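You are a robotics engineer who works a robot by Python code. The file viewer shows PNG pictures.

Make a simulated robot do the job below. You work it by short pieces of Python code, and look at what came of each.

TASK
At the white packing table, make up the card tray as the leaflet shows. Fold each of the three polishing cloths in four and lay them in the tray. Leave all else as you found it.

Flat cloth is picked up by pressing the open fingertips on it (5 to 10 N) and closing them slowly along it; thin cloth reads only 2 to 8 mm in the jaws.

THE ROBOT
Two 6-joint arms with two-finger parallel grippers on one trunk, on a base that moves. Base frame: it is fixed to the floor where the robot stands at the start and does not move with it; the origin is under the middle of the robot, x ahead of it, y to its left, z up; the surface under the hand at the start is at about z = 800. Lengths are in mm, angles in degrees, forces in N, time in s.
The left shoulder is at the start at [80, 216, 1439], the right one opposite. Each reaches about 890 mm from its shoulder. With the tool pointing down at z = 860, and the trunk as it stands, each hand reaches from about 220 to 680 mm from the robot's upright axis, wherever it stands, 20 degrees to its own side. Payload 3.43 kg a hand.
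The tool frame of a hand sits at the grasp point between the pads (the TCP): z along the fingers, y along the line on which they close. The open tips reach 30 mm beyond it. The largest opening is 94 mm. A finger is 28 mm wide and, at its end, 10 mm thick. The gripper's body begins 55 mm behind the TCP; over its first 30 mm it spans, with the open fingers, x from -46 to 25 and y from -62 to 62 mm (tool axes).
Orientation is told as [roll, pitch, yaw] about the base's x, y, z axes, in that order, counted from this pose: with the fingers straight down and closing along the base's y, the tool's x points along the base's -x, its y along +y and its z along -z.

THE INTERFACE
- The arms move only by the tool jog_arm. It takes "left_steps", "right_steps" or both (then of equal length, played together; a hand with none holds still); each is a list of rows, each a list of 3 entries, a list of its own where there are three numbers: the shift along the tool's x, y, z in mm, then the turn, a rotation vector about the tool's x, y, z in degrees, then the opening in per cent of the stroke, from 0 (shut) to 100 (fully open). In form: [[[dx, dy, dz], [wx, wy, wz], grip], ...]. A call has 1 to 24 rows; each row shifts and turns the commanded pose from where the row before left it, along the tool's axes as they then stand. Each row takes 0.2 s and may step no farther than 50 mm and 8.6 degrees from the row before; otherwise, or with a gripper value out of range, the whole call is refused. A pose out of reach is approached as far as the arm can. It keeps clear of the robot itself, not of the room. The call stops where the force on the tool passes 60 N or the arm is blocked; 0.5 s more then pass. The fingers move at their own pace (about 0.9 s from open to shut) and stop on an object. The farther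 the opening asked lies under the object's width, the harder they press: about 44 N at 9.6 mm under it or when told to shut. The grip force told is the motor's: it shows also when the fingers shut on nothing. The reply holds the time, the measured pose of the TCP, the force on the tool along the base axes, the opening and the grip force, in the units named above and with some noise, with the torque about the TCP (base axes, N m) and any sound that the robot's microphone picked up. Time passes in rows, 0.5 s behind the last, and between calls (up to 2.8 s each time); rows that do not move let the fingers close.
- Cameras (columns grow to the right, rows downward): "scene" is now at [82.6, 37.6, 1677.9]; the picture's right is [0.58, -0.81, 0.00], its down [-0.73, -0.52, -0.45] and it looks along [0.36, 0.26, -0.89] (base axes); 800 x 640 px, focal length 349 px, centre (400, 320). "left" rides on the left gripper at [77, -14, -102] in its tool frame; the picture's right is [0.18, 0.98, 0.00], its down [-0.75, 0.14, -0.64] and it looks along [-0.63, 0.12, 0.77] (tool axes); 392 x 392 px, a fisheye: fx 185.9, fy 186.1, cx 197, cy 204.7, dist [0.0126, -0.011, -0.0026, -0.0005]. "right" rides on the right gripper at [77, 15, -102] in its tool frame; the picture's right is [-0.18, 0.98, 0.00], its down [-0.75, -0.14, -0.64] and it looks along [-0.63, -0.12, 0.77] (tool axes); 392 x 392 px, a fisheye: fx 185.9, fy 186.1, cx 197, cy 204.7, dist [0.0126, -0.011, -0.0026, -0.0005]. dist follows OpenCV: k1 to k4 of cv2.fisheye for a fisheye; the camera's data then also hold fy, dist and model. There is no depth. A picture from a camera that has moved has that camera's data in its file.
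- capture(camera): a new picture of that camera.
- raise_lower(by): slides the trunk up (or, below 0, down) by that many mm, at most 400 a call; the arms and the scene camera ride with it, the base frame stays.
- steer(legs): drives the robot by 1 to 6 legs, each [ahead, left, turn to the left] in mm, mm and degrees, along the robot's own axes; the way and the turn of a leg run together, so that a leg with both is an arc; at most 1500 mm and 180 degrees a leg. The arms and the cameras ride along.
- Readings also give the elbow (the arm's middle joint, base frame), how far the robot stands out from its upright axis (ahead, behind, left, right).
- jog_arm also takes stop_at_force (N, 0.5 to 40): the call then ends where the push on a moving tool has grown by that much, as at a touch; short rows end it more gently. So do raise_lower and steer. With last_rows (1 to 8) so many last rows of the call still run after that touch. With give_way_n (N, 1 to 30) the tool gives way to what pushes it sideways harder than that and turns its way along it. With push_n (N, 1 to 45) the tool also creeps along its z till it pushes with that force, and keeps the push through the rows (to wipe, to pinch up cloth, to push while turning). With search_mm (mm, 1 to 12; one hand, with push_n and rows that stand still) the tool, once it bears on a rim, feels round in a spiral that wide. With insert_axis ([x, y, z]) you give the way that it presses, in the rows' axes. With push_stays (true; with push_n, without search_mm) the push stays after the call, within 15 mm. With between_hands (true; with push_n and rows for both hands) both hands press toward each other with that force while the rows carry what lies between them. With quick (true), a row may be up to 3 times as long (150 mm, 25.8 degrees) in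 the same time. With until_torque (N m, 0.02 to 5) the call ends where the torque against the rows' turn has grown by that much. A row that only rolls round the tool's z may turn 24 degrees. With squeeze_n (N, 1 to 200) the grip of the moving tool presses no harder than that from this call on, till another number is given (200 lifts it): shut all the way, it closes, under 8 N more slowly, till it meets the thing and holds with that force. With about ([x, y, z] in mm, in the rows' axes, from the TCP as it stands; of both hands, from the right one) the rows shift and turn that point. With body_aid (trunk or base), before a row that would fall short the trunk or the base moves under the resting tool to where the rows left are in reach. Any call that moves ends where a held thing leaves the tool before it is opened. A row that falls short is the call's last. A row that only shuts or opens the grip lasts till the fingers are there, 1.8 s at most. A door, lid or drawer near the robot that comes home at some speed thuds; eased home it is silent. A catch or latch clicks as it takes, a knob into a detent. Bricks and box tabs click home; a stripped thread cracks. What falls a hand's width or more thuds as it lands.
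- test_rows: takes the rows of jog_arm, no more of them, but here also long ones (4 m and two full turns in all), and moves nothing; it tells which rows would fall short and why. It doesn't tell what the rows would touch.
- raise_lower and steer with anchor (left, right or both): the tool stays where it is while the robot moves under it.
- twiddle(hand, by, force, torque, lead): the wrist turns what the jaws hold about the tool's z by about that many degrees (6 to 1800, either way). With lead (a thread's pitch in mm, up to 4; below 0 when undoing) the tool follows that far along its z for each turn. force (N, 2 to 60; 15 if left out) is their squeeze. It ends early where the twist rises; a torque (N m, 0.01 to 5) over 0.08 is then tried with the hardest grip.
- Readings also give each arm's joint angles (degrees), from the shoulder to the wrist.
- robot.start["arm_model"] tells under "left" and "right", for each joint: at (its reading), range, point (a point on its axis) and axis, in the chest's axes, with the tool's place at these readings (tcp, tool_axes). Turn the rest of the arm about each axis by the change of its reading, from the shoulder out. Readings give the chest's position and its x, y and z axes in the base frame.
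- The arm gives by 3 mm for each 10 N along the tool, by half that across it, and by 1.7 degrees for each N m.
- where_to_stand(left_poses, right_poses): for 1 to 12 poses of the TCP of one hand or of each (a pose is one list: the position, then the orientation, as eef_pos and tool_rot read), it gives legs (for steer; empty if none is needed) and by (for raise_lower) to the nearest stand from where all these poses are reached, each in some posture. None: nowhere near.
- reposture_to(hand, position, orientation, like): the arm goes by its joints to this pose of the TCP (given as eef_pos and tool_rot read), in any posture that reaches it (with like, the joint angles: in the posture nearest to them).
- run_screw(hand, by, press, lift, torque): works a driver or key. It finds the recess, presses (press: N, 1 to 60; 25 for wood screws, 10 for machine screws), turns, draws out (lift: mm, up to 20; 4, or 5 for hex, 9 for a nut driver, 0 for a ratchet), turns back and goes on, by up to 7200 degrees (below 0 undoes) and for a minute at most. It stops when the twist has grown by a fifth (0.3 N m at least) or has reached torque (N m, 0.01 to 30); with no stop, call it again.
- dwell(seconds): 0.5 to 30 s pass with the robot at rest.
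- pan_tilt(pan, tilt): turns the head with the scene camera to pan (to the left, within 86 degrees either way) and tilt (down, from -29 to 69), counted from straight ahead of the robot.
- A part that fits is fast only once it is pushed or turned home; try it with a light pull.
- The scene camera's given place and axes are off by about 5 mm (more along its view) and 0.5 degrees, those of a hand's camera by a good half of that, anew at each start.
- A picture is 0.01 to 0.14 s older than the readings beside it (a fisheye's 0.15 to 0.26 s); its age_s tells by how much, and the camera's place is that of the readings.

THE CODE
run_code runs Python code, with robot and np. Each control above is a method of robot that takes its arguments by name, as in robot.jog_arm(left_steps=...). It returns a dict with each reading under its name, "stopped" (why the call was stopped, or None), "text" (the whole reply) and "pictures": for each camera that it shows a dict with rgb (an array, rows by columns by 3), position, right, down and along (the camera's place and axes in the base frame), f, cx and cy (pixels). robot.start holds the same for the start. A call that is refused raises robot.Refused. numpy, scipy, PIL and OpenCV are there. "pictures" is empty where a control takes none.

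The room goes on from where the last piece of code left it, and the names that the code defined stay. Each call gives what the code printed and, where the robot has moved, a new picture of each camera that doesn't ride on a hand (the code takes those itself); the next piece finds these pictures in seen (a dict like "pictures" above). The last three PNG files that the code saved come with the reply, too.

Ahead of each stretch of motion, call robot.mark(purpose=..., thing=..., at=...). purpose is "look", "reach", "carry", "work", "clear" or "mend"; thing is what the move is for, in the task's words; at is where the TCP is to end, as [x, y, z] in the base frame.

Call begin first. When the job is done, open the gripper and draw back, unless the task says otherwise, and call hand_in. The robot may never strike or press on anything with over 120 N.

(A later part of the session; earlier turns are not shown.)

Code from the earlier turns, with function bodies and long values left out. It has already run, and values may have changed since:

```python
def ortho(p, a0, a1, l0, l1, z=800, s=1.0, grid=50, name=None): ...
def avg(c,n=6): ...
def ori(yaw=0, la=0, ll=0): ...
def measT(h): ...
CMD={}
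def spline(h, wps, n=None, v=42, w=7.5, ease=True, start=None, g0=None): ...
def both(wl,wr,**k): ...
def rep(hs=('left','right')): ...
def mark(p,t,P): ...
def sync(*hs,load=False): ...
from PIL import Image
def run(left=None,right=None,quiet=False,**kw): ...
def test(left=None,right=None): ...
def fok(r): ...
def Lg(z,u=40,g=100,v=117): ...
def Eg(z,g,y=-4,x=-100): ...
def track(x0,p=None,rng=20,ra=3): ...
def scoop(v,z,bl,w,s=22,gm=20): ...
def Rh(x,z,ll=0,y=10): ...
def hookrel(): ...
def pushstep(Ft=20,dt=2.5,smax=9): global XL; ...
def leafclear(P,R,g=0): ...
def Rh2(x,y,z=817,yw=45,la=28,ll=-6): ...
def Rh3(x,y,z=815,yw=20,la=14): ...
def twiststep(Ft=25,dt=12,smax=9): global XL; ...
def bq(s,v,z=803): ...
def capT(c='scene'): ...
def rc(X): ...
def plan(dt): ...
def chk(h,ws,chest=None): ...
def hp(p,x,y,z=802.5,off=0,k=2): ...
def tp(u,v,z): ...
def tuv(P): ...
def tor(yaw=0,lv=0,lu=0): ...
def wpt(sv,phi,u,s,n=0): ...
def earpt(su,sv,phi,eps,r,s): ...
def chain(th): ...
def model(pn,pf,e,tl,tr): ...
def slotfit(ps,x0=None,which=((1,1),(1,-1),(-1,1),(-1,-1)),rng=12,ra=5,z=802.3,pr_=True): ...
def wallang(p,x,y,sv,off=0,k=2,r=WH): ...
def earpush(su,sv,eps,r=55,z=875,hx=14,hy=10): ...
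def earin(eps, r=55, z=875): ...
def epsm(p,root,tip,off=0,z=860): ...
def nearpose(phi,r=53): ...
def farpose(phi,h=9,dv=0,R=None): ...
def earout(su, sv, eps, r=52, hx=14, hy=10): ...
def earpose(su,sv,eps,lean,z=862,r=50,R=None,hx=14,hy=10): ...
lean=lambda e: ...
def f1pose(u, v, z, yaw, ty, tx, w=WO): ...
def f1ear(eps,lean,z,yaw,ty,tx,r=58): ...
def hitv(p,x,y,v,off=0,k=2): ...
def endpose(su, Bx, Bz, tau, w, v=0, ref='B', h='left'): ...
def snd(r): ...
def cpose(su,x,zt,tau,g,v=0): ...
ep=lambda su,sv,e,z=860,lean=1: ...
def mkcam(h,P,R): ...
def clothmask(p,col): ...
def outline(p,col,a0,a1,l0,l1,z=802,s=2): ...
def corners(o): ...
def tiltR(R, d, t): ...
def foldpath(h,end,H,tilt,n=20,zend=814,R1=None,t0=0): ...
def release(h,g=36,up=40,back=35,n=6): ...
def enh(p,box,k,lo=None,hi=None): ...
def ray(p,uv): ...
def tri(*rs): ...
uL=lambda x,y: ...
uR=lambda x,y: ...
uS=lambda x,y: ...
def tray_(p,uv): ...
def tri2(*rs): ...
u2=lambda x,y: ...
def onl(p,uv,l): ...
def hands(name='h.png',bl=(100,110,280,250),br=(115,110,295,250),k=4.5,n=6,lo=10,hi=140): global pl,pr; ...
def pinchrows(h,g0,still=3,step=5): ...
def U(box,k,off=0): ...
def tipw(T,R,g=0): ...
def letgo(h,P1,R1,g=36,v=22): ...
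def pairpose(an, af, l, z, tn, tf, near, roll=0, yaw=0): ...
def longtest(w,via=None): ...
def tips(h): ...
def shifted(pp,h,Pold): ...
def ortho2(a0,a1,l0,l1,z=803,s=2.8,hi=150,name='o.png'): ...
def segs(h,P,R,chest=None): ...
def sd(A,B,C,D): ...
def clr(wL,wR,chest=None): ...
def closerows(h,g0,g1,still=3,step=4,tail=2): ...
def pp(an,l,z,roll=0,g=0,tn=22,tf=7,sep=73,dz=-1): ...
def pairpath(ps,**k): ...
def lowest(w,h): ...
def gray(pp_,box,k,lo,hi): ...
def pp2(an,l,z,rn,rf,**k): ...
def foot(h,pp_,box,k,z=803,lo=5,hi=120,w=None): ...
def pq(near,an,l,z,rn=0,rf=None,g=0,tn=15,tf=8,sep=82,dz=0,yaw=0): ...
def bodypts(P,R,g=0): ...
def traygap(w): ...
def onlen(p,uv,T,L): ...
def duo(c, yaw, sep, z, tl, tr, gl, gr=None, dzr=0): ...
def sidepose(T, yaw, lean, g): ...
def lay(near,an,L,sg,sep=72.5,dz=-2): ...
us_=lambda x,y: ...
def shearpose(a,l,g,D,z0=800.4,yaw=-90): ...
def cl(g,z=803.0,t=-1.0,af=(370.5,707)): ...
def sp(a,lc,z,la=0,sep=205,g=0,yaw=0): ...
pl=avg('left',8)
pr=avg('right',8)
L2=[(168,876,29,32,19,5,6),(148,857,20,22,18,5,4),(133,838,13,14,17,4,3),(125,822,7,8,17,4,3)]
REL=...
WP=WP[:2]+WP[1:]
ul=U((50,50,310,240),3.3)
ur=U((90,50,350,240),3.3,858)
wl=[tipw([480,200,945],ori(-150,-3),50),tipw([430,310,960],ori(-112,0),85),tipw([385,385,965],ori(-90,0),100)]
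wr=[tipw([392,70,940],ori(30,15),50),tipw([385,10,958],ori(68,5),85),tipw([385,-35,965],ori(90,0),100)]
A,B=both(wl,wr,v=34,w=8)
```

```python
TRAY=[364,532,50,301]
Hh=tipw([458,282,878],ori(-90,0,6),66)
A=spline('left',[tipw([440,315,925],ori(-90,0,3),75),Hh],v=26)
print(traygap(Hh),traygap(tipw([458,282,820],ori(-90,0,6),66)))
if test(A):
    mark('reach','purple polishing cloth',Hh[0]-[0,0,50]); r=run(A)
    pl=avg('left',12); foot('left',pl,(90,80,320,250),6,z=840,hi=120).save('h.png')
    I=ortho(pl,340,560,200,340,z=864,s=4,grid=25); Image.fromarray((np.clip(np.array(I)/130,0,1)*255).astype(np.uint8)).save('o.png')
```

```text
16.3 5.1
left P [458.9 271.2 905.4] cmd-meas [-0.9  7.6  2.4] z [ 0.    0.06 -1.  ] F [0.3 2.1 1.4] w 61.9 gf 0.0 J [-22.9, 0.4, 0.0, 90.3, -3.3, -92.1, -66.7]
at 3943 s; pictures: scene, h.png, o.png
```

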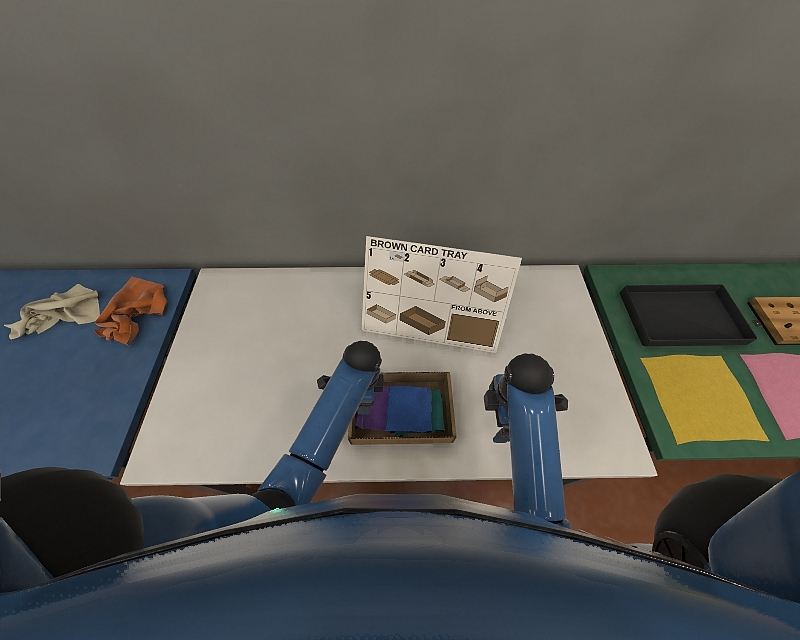

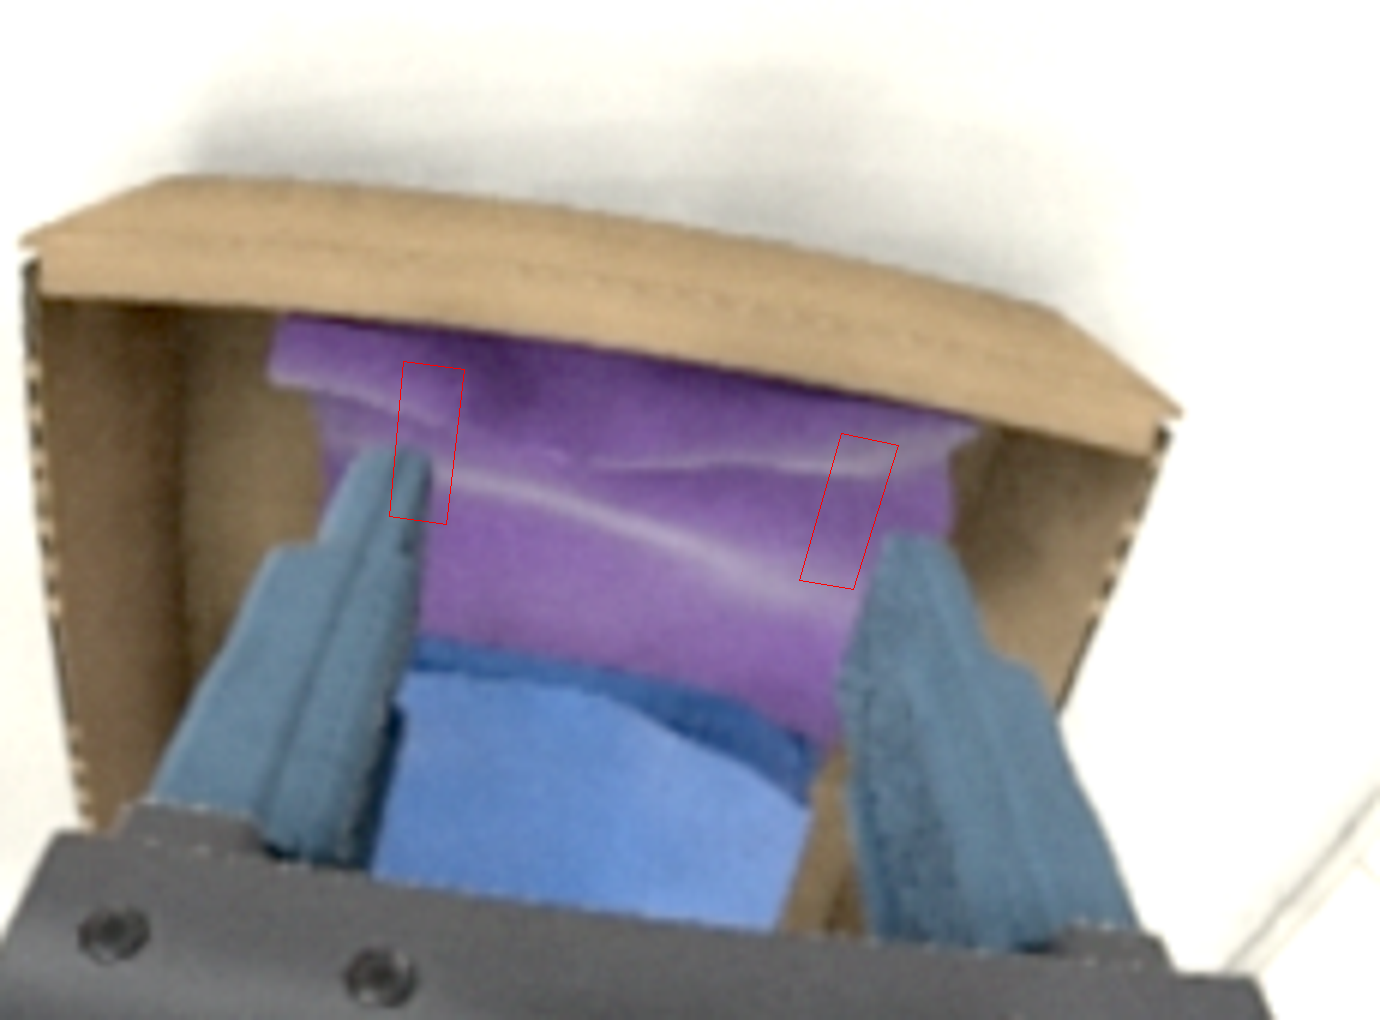

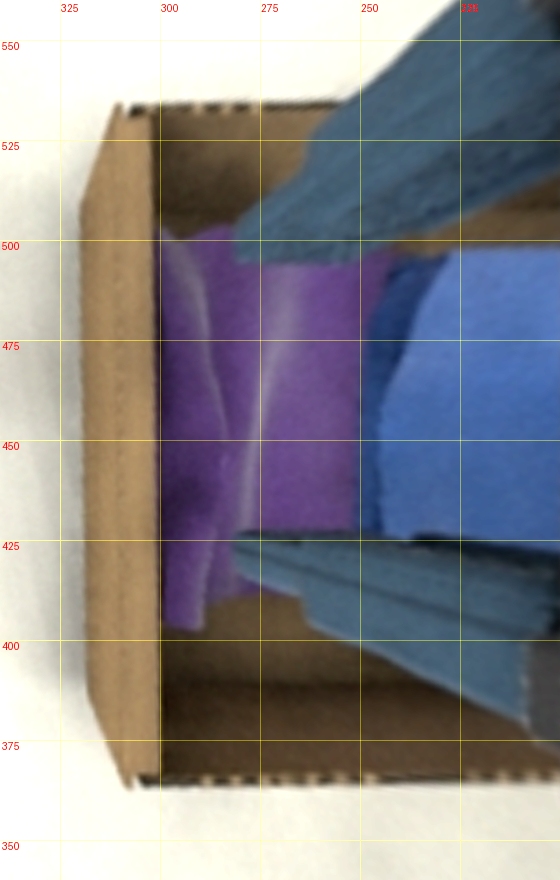

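```python
sync('left'); R_=CMD['left'][1]
A=spline('left',[tipw([458,282,858],R_,66),tipw([458,282.5,838],R_,66),tipw([458,282.5,817],R_,66)],v=9)
mark('work','purple polishing cloth',A[-1][0]); r=run(A,stop_at_force=7)
print(measT('left')[0]+30*measT('left')[1][:,2])
pl=avg('left',12); gray(pl,(90,60,320,230),6,5,120).save('h.png')
ps=avg('scene',10); I=ortho(ps,330,570,10,340,z=822,s=3.5,grid=25); Image.fromarray((np.clip(np.array(I)/150,0,1)*255).astype(np.uint8)).save('o.png')
```

```text
left P [458.2 280.1 847.9] cmd-meas [-0.2  0.5 -1. ] z [-0.    0.06 -1.  ] F [1.6 0.5 3.9] w 61.9 gf 0.1 J [-21.5, 1.6, 0.0, 78.4, -3.3, -81.3, -67.5]
[458.15636247 281.9623319  817.95595605]
at 3945 s; pictures: scene, h.png, o.png
```

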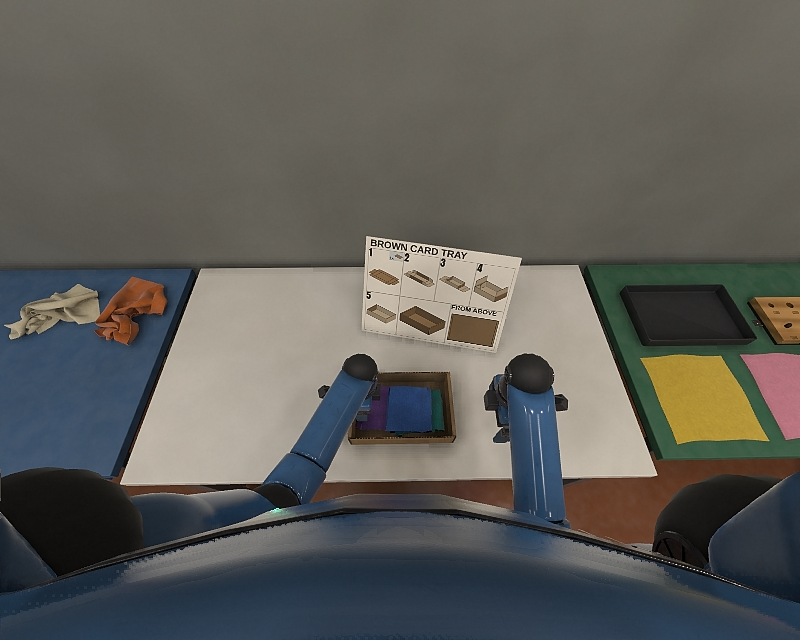

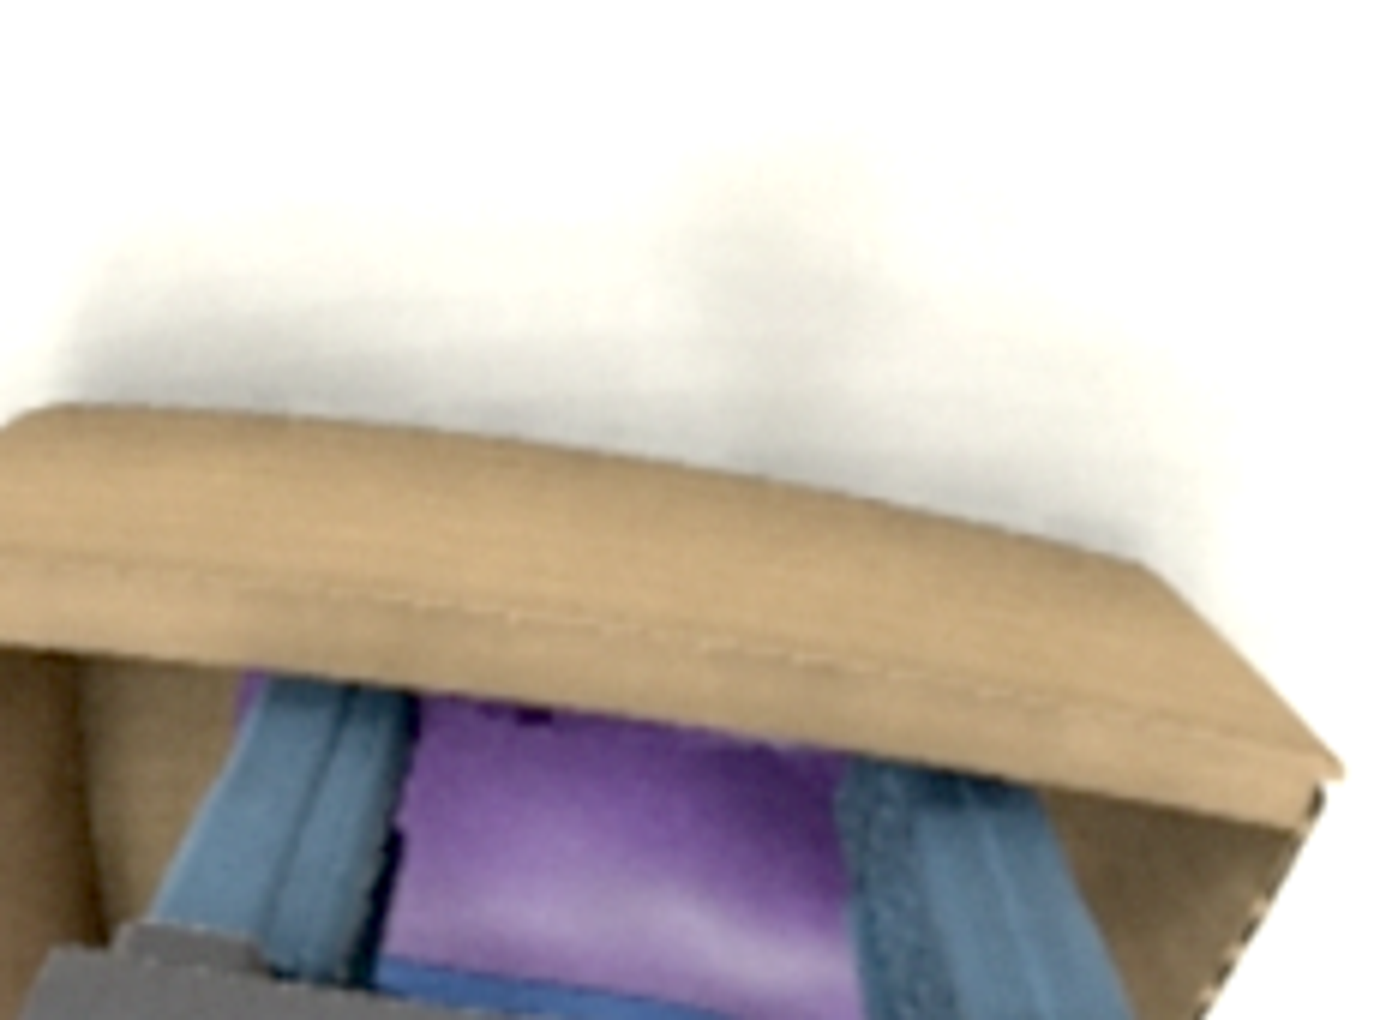

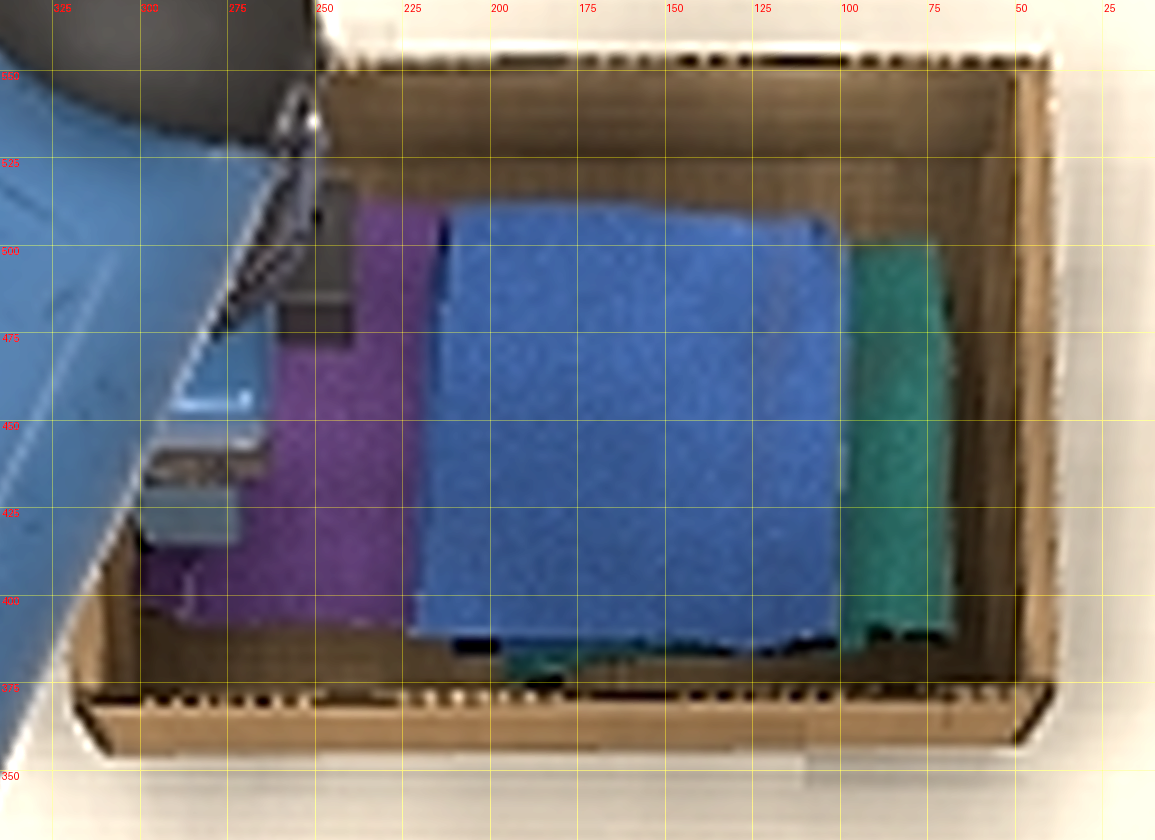

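```python
A=spline('left',[tipw([458,281,840],R_,66),tipw([458,276,877],R_,66)],v=14)
mark('clear','purple polishing cloth',A[-1][0]); r=run(A)
pl=avg('left',12); gray(pl,(90,80,320,250),6,5,120).save('h.png'); plP=pl
ps=avg('scene',10); I=ortho(ps,330,570,10,340,z=822,s=3.5,grid=25); Image.fromarray((np.clip(np.array(I)/150,0,1)*255).astype(np.uint8)).save('o.png')
```

```text
left P [457.7 274.3 906.6] cmd-meas [ 0.3 -0.1  0.3] z [ 0.    0.06 -1.  ] F [1.  1.2 0. ] w 61.9 gf 0.0 J [-22.5, 0.0, 0.0, 91.0, -3.2, -92.2, -67.2]
at 3947 s; pictures: scene, h.png, o.png
```

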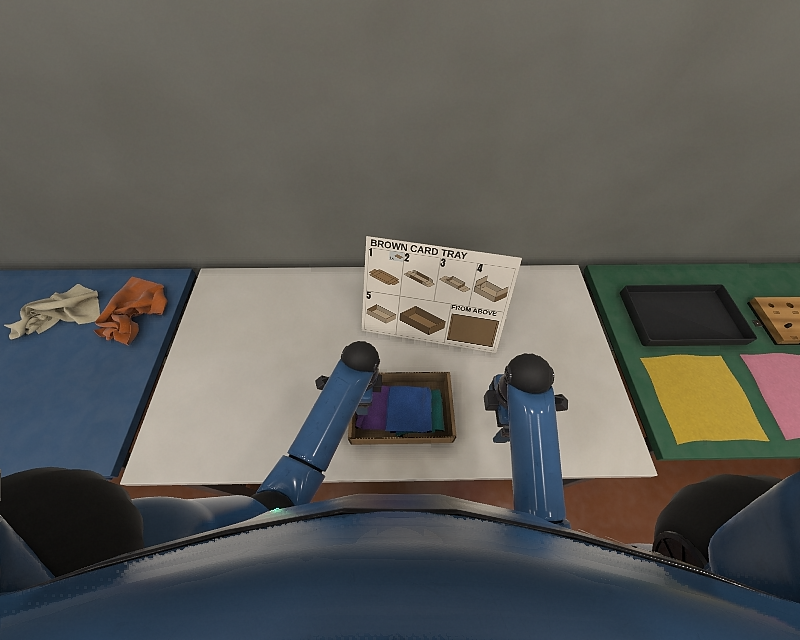

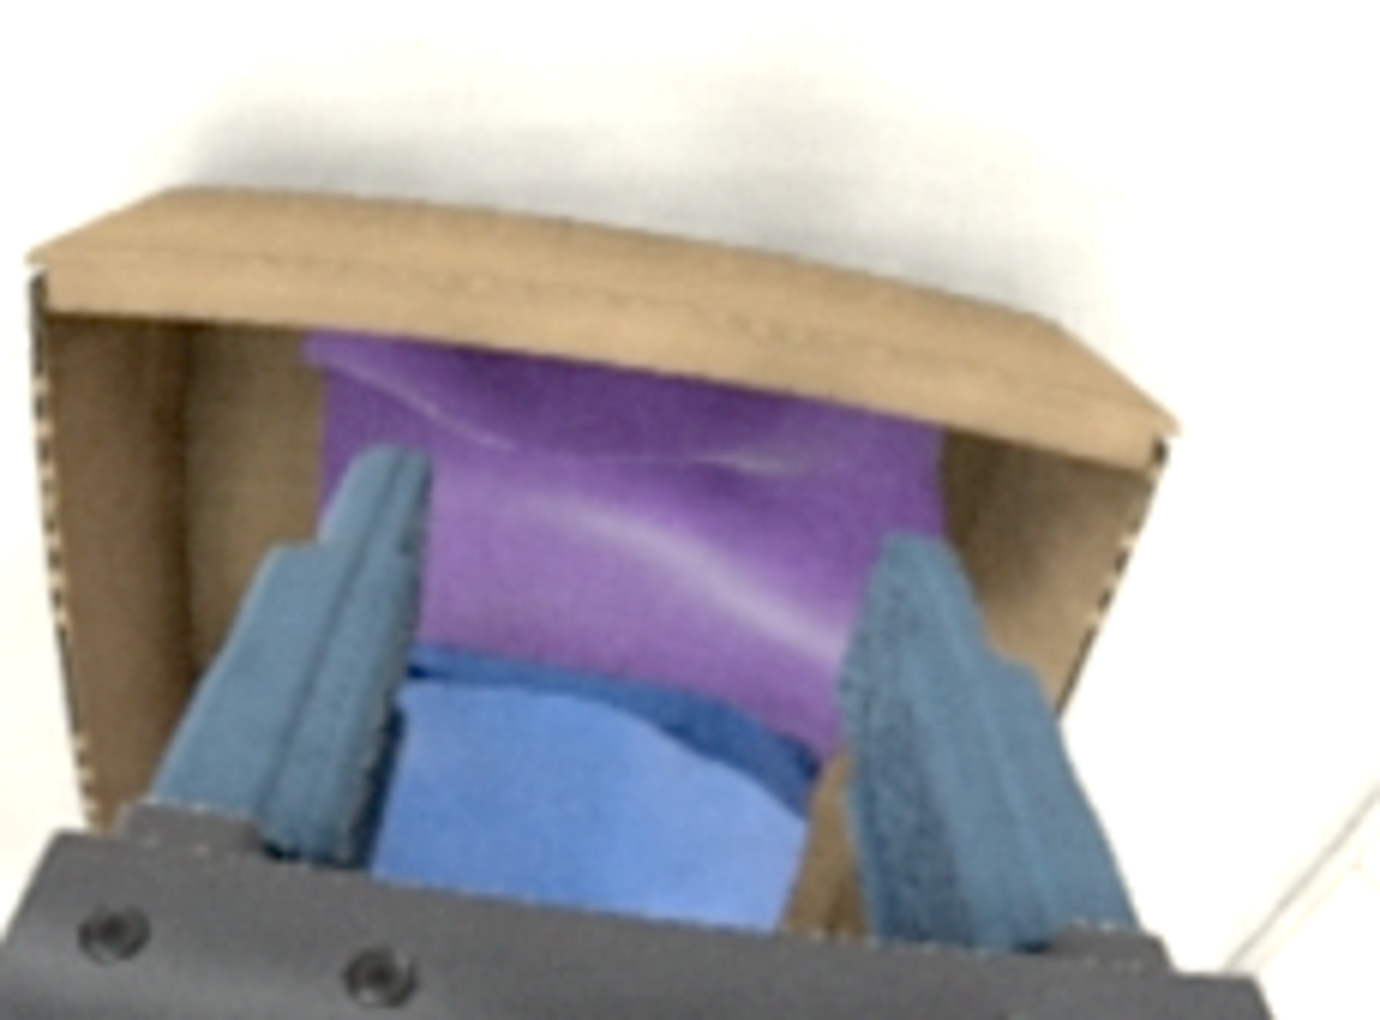

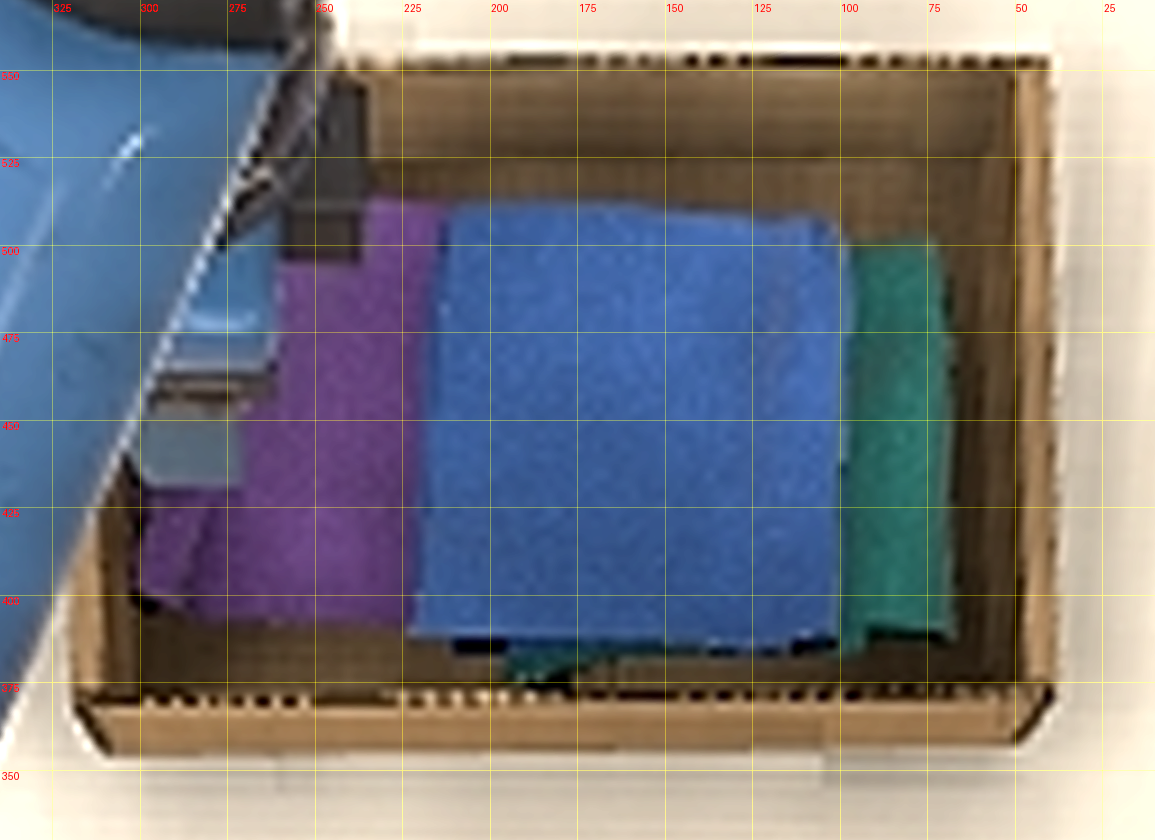

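```python
A=spline('left',[tipw([445,305,925],ori(-90,0,2),85),tipw([385,390,962],ori(-90,0),100)],v=30)
if test(A):
    mark('clear','card tray',A[-1][0]); r=run(A)
    ps=avg('scene',14); enh(ps,(320,350,490,465),8,5,190).save('s.png')
    Image.fromarray(ps['rgb']).resize((1600,1280),Image.BICUBIC).crop((0,420,1600,1080)).save('h.png')
    I=ortho(ps,330,570,10,340,z=822,s=3.5,grid=25); Image.fromarray((np.clip(np.array(I)/150,0,1)*255).astype(np.uint8)).save('o.png')
    rep()
```

```text
left P [384.2 390.6 991.2] cmd-meas [ 0.8 -0.6  0.8] z [ 0.01 -0.   -1.  ] F [ 2.9  1.4 -0.2] w 93.8 gf 0.1 J [-1.7, -15.7, 0.0, 121.4, 0.1, -105.3, -87.9]
left P [384.2 390.6 991.2] cmd-meas [ 0.8 -0.6  0.8] z [ 0.01 -0.   -1.  ] F [ 2.9  1.4 -0.2] w 93.8 gf 0.1 J [-1.7, -15.7, 0.0, 121.4, 0.1, -105.3, -87.9]
right P [384.6 -36.4 995.3] cmd-meas [ 0.4  1.4 -0.3] z [ 0.  0. -1.] F [-0.  -1.9 -0.4] w 94.1 gf 0.0 J [0.8, -14.8, 0.0, 121.3, 0.0, -106.6, -91.0]
at 3949 s; pictures: scene, s.png, h.png, o.png
```

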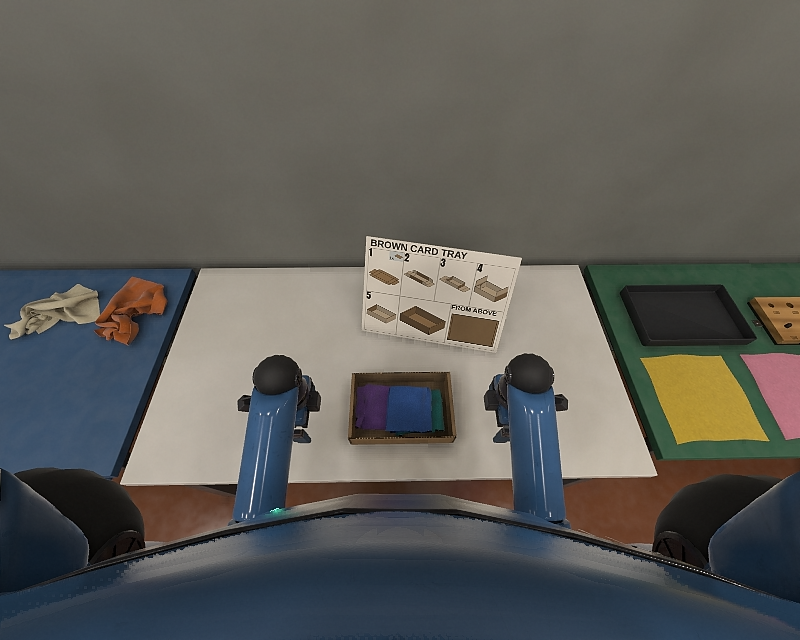

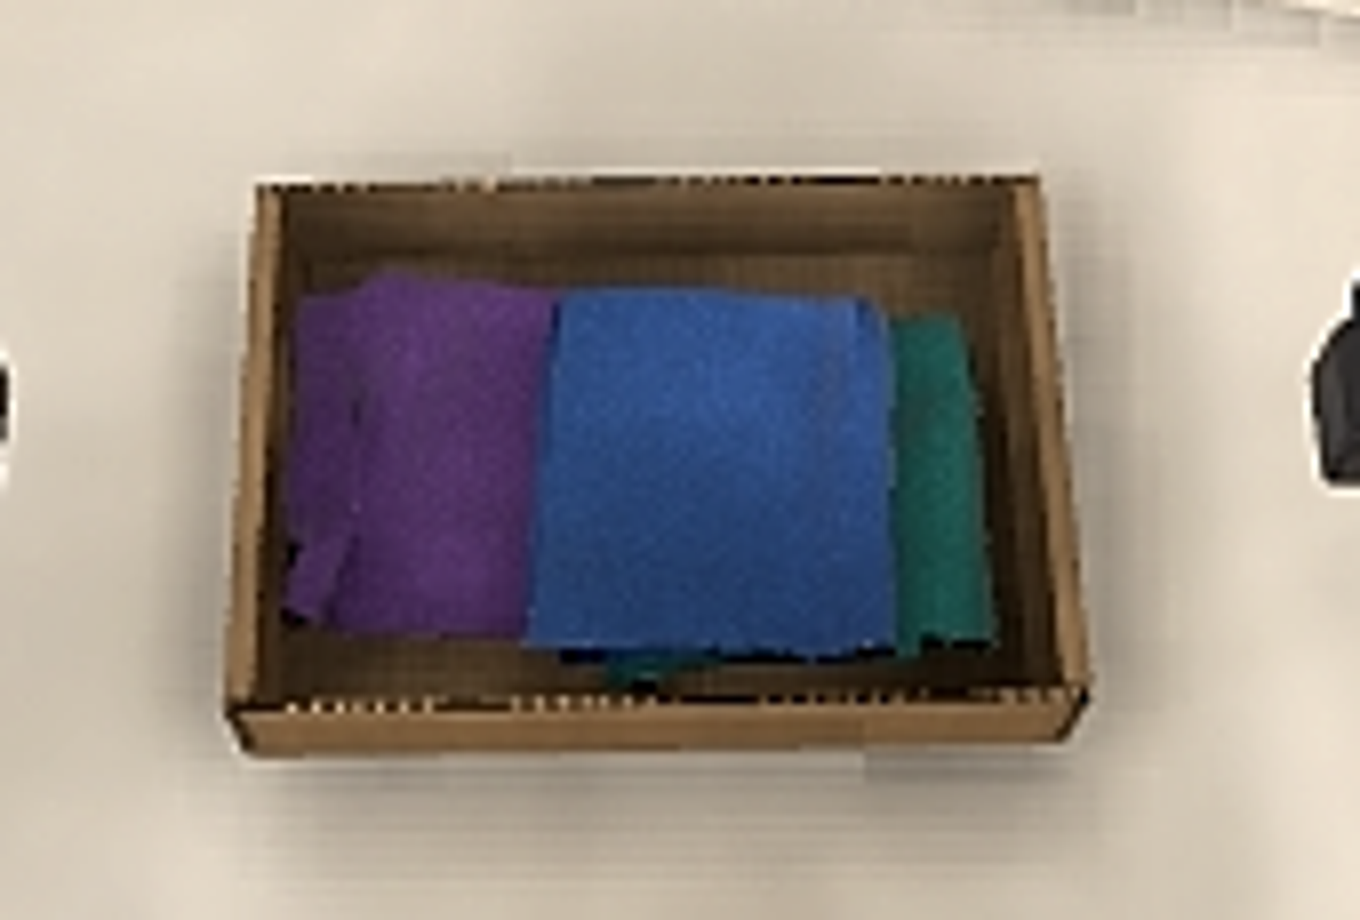

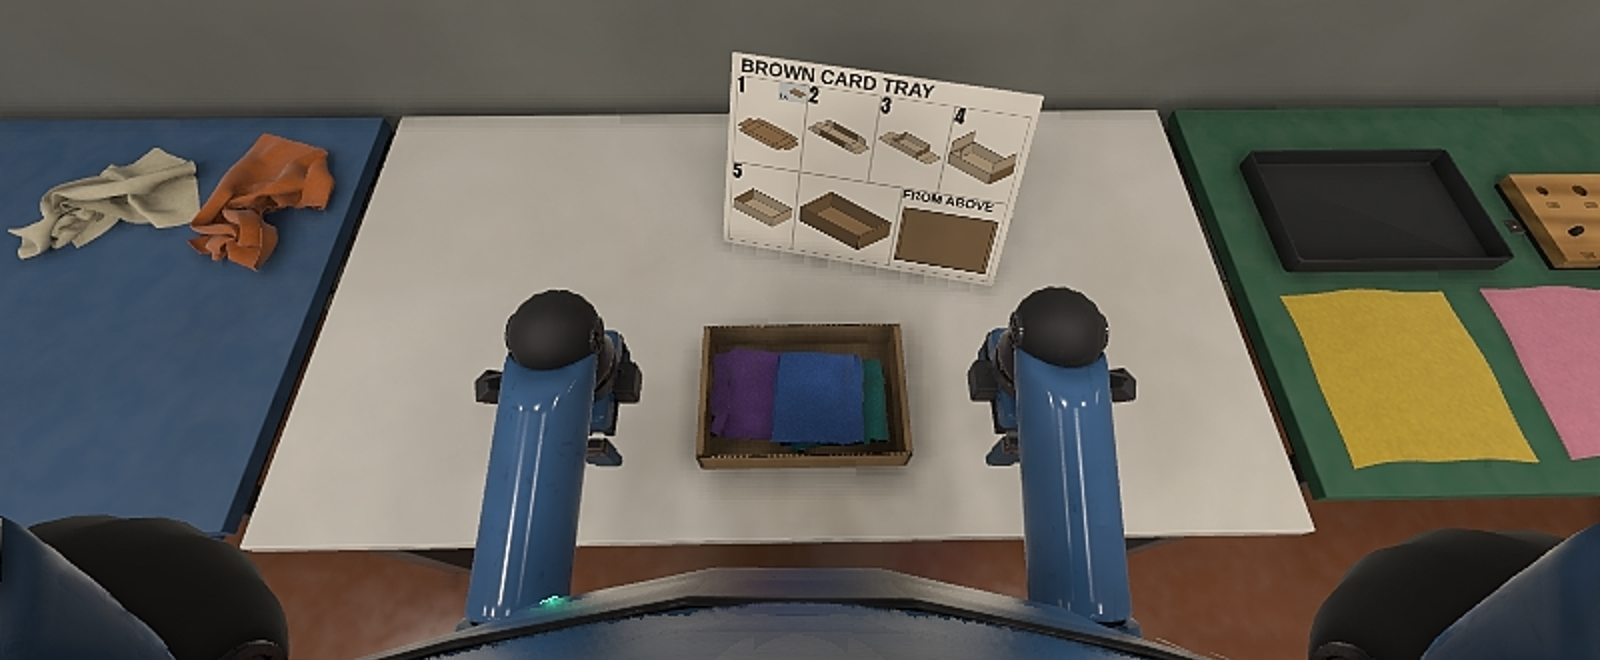

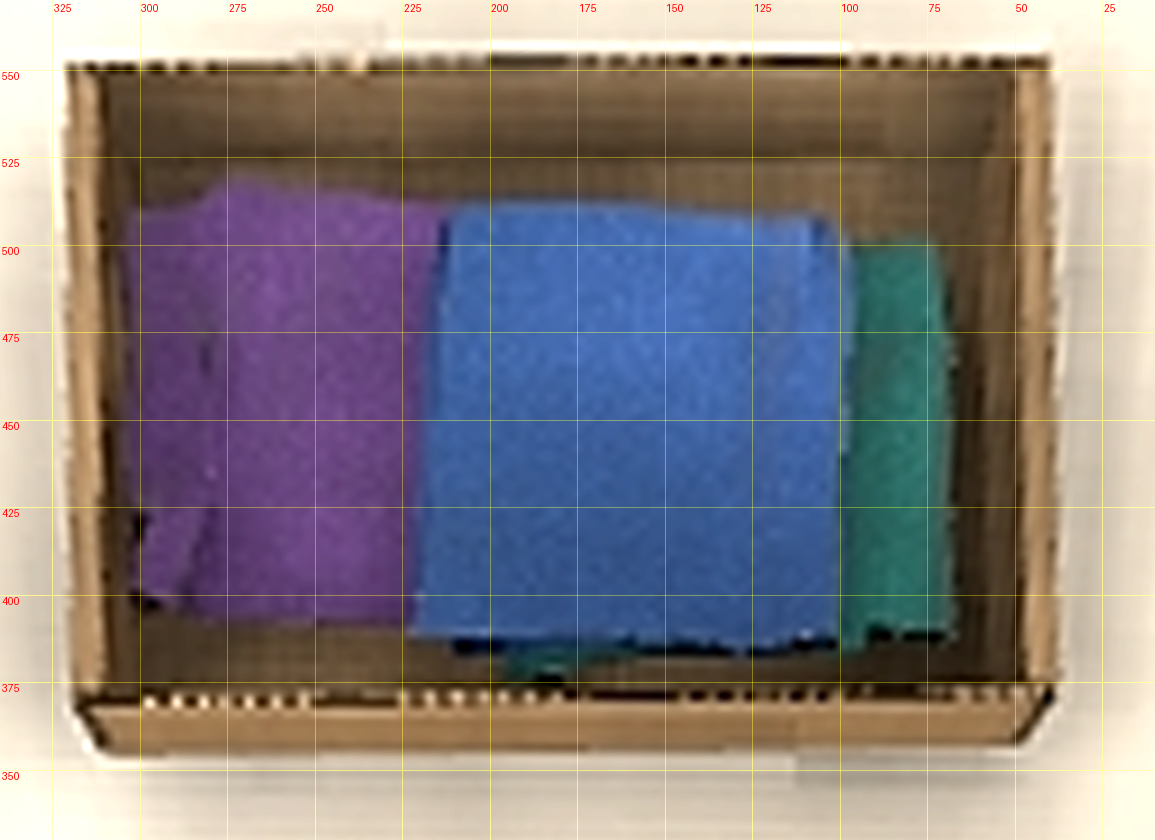

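Request:
hand_in()

```text
Handed in.
```

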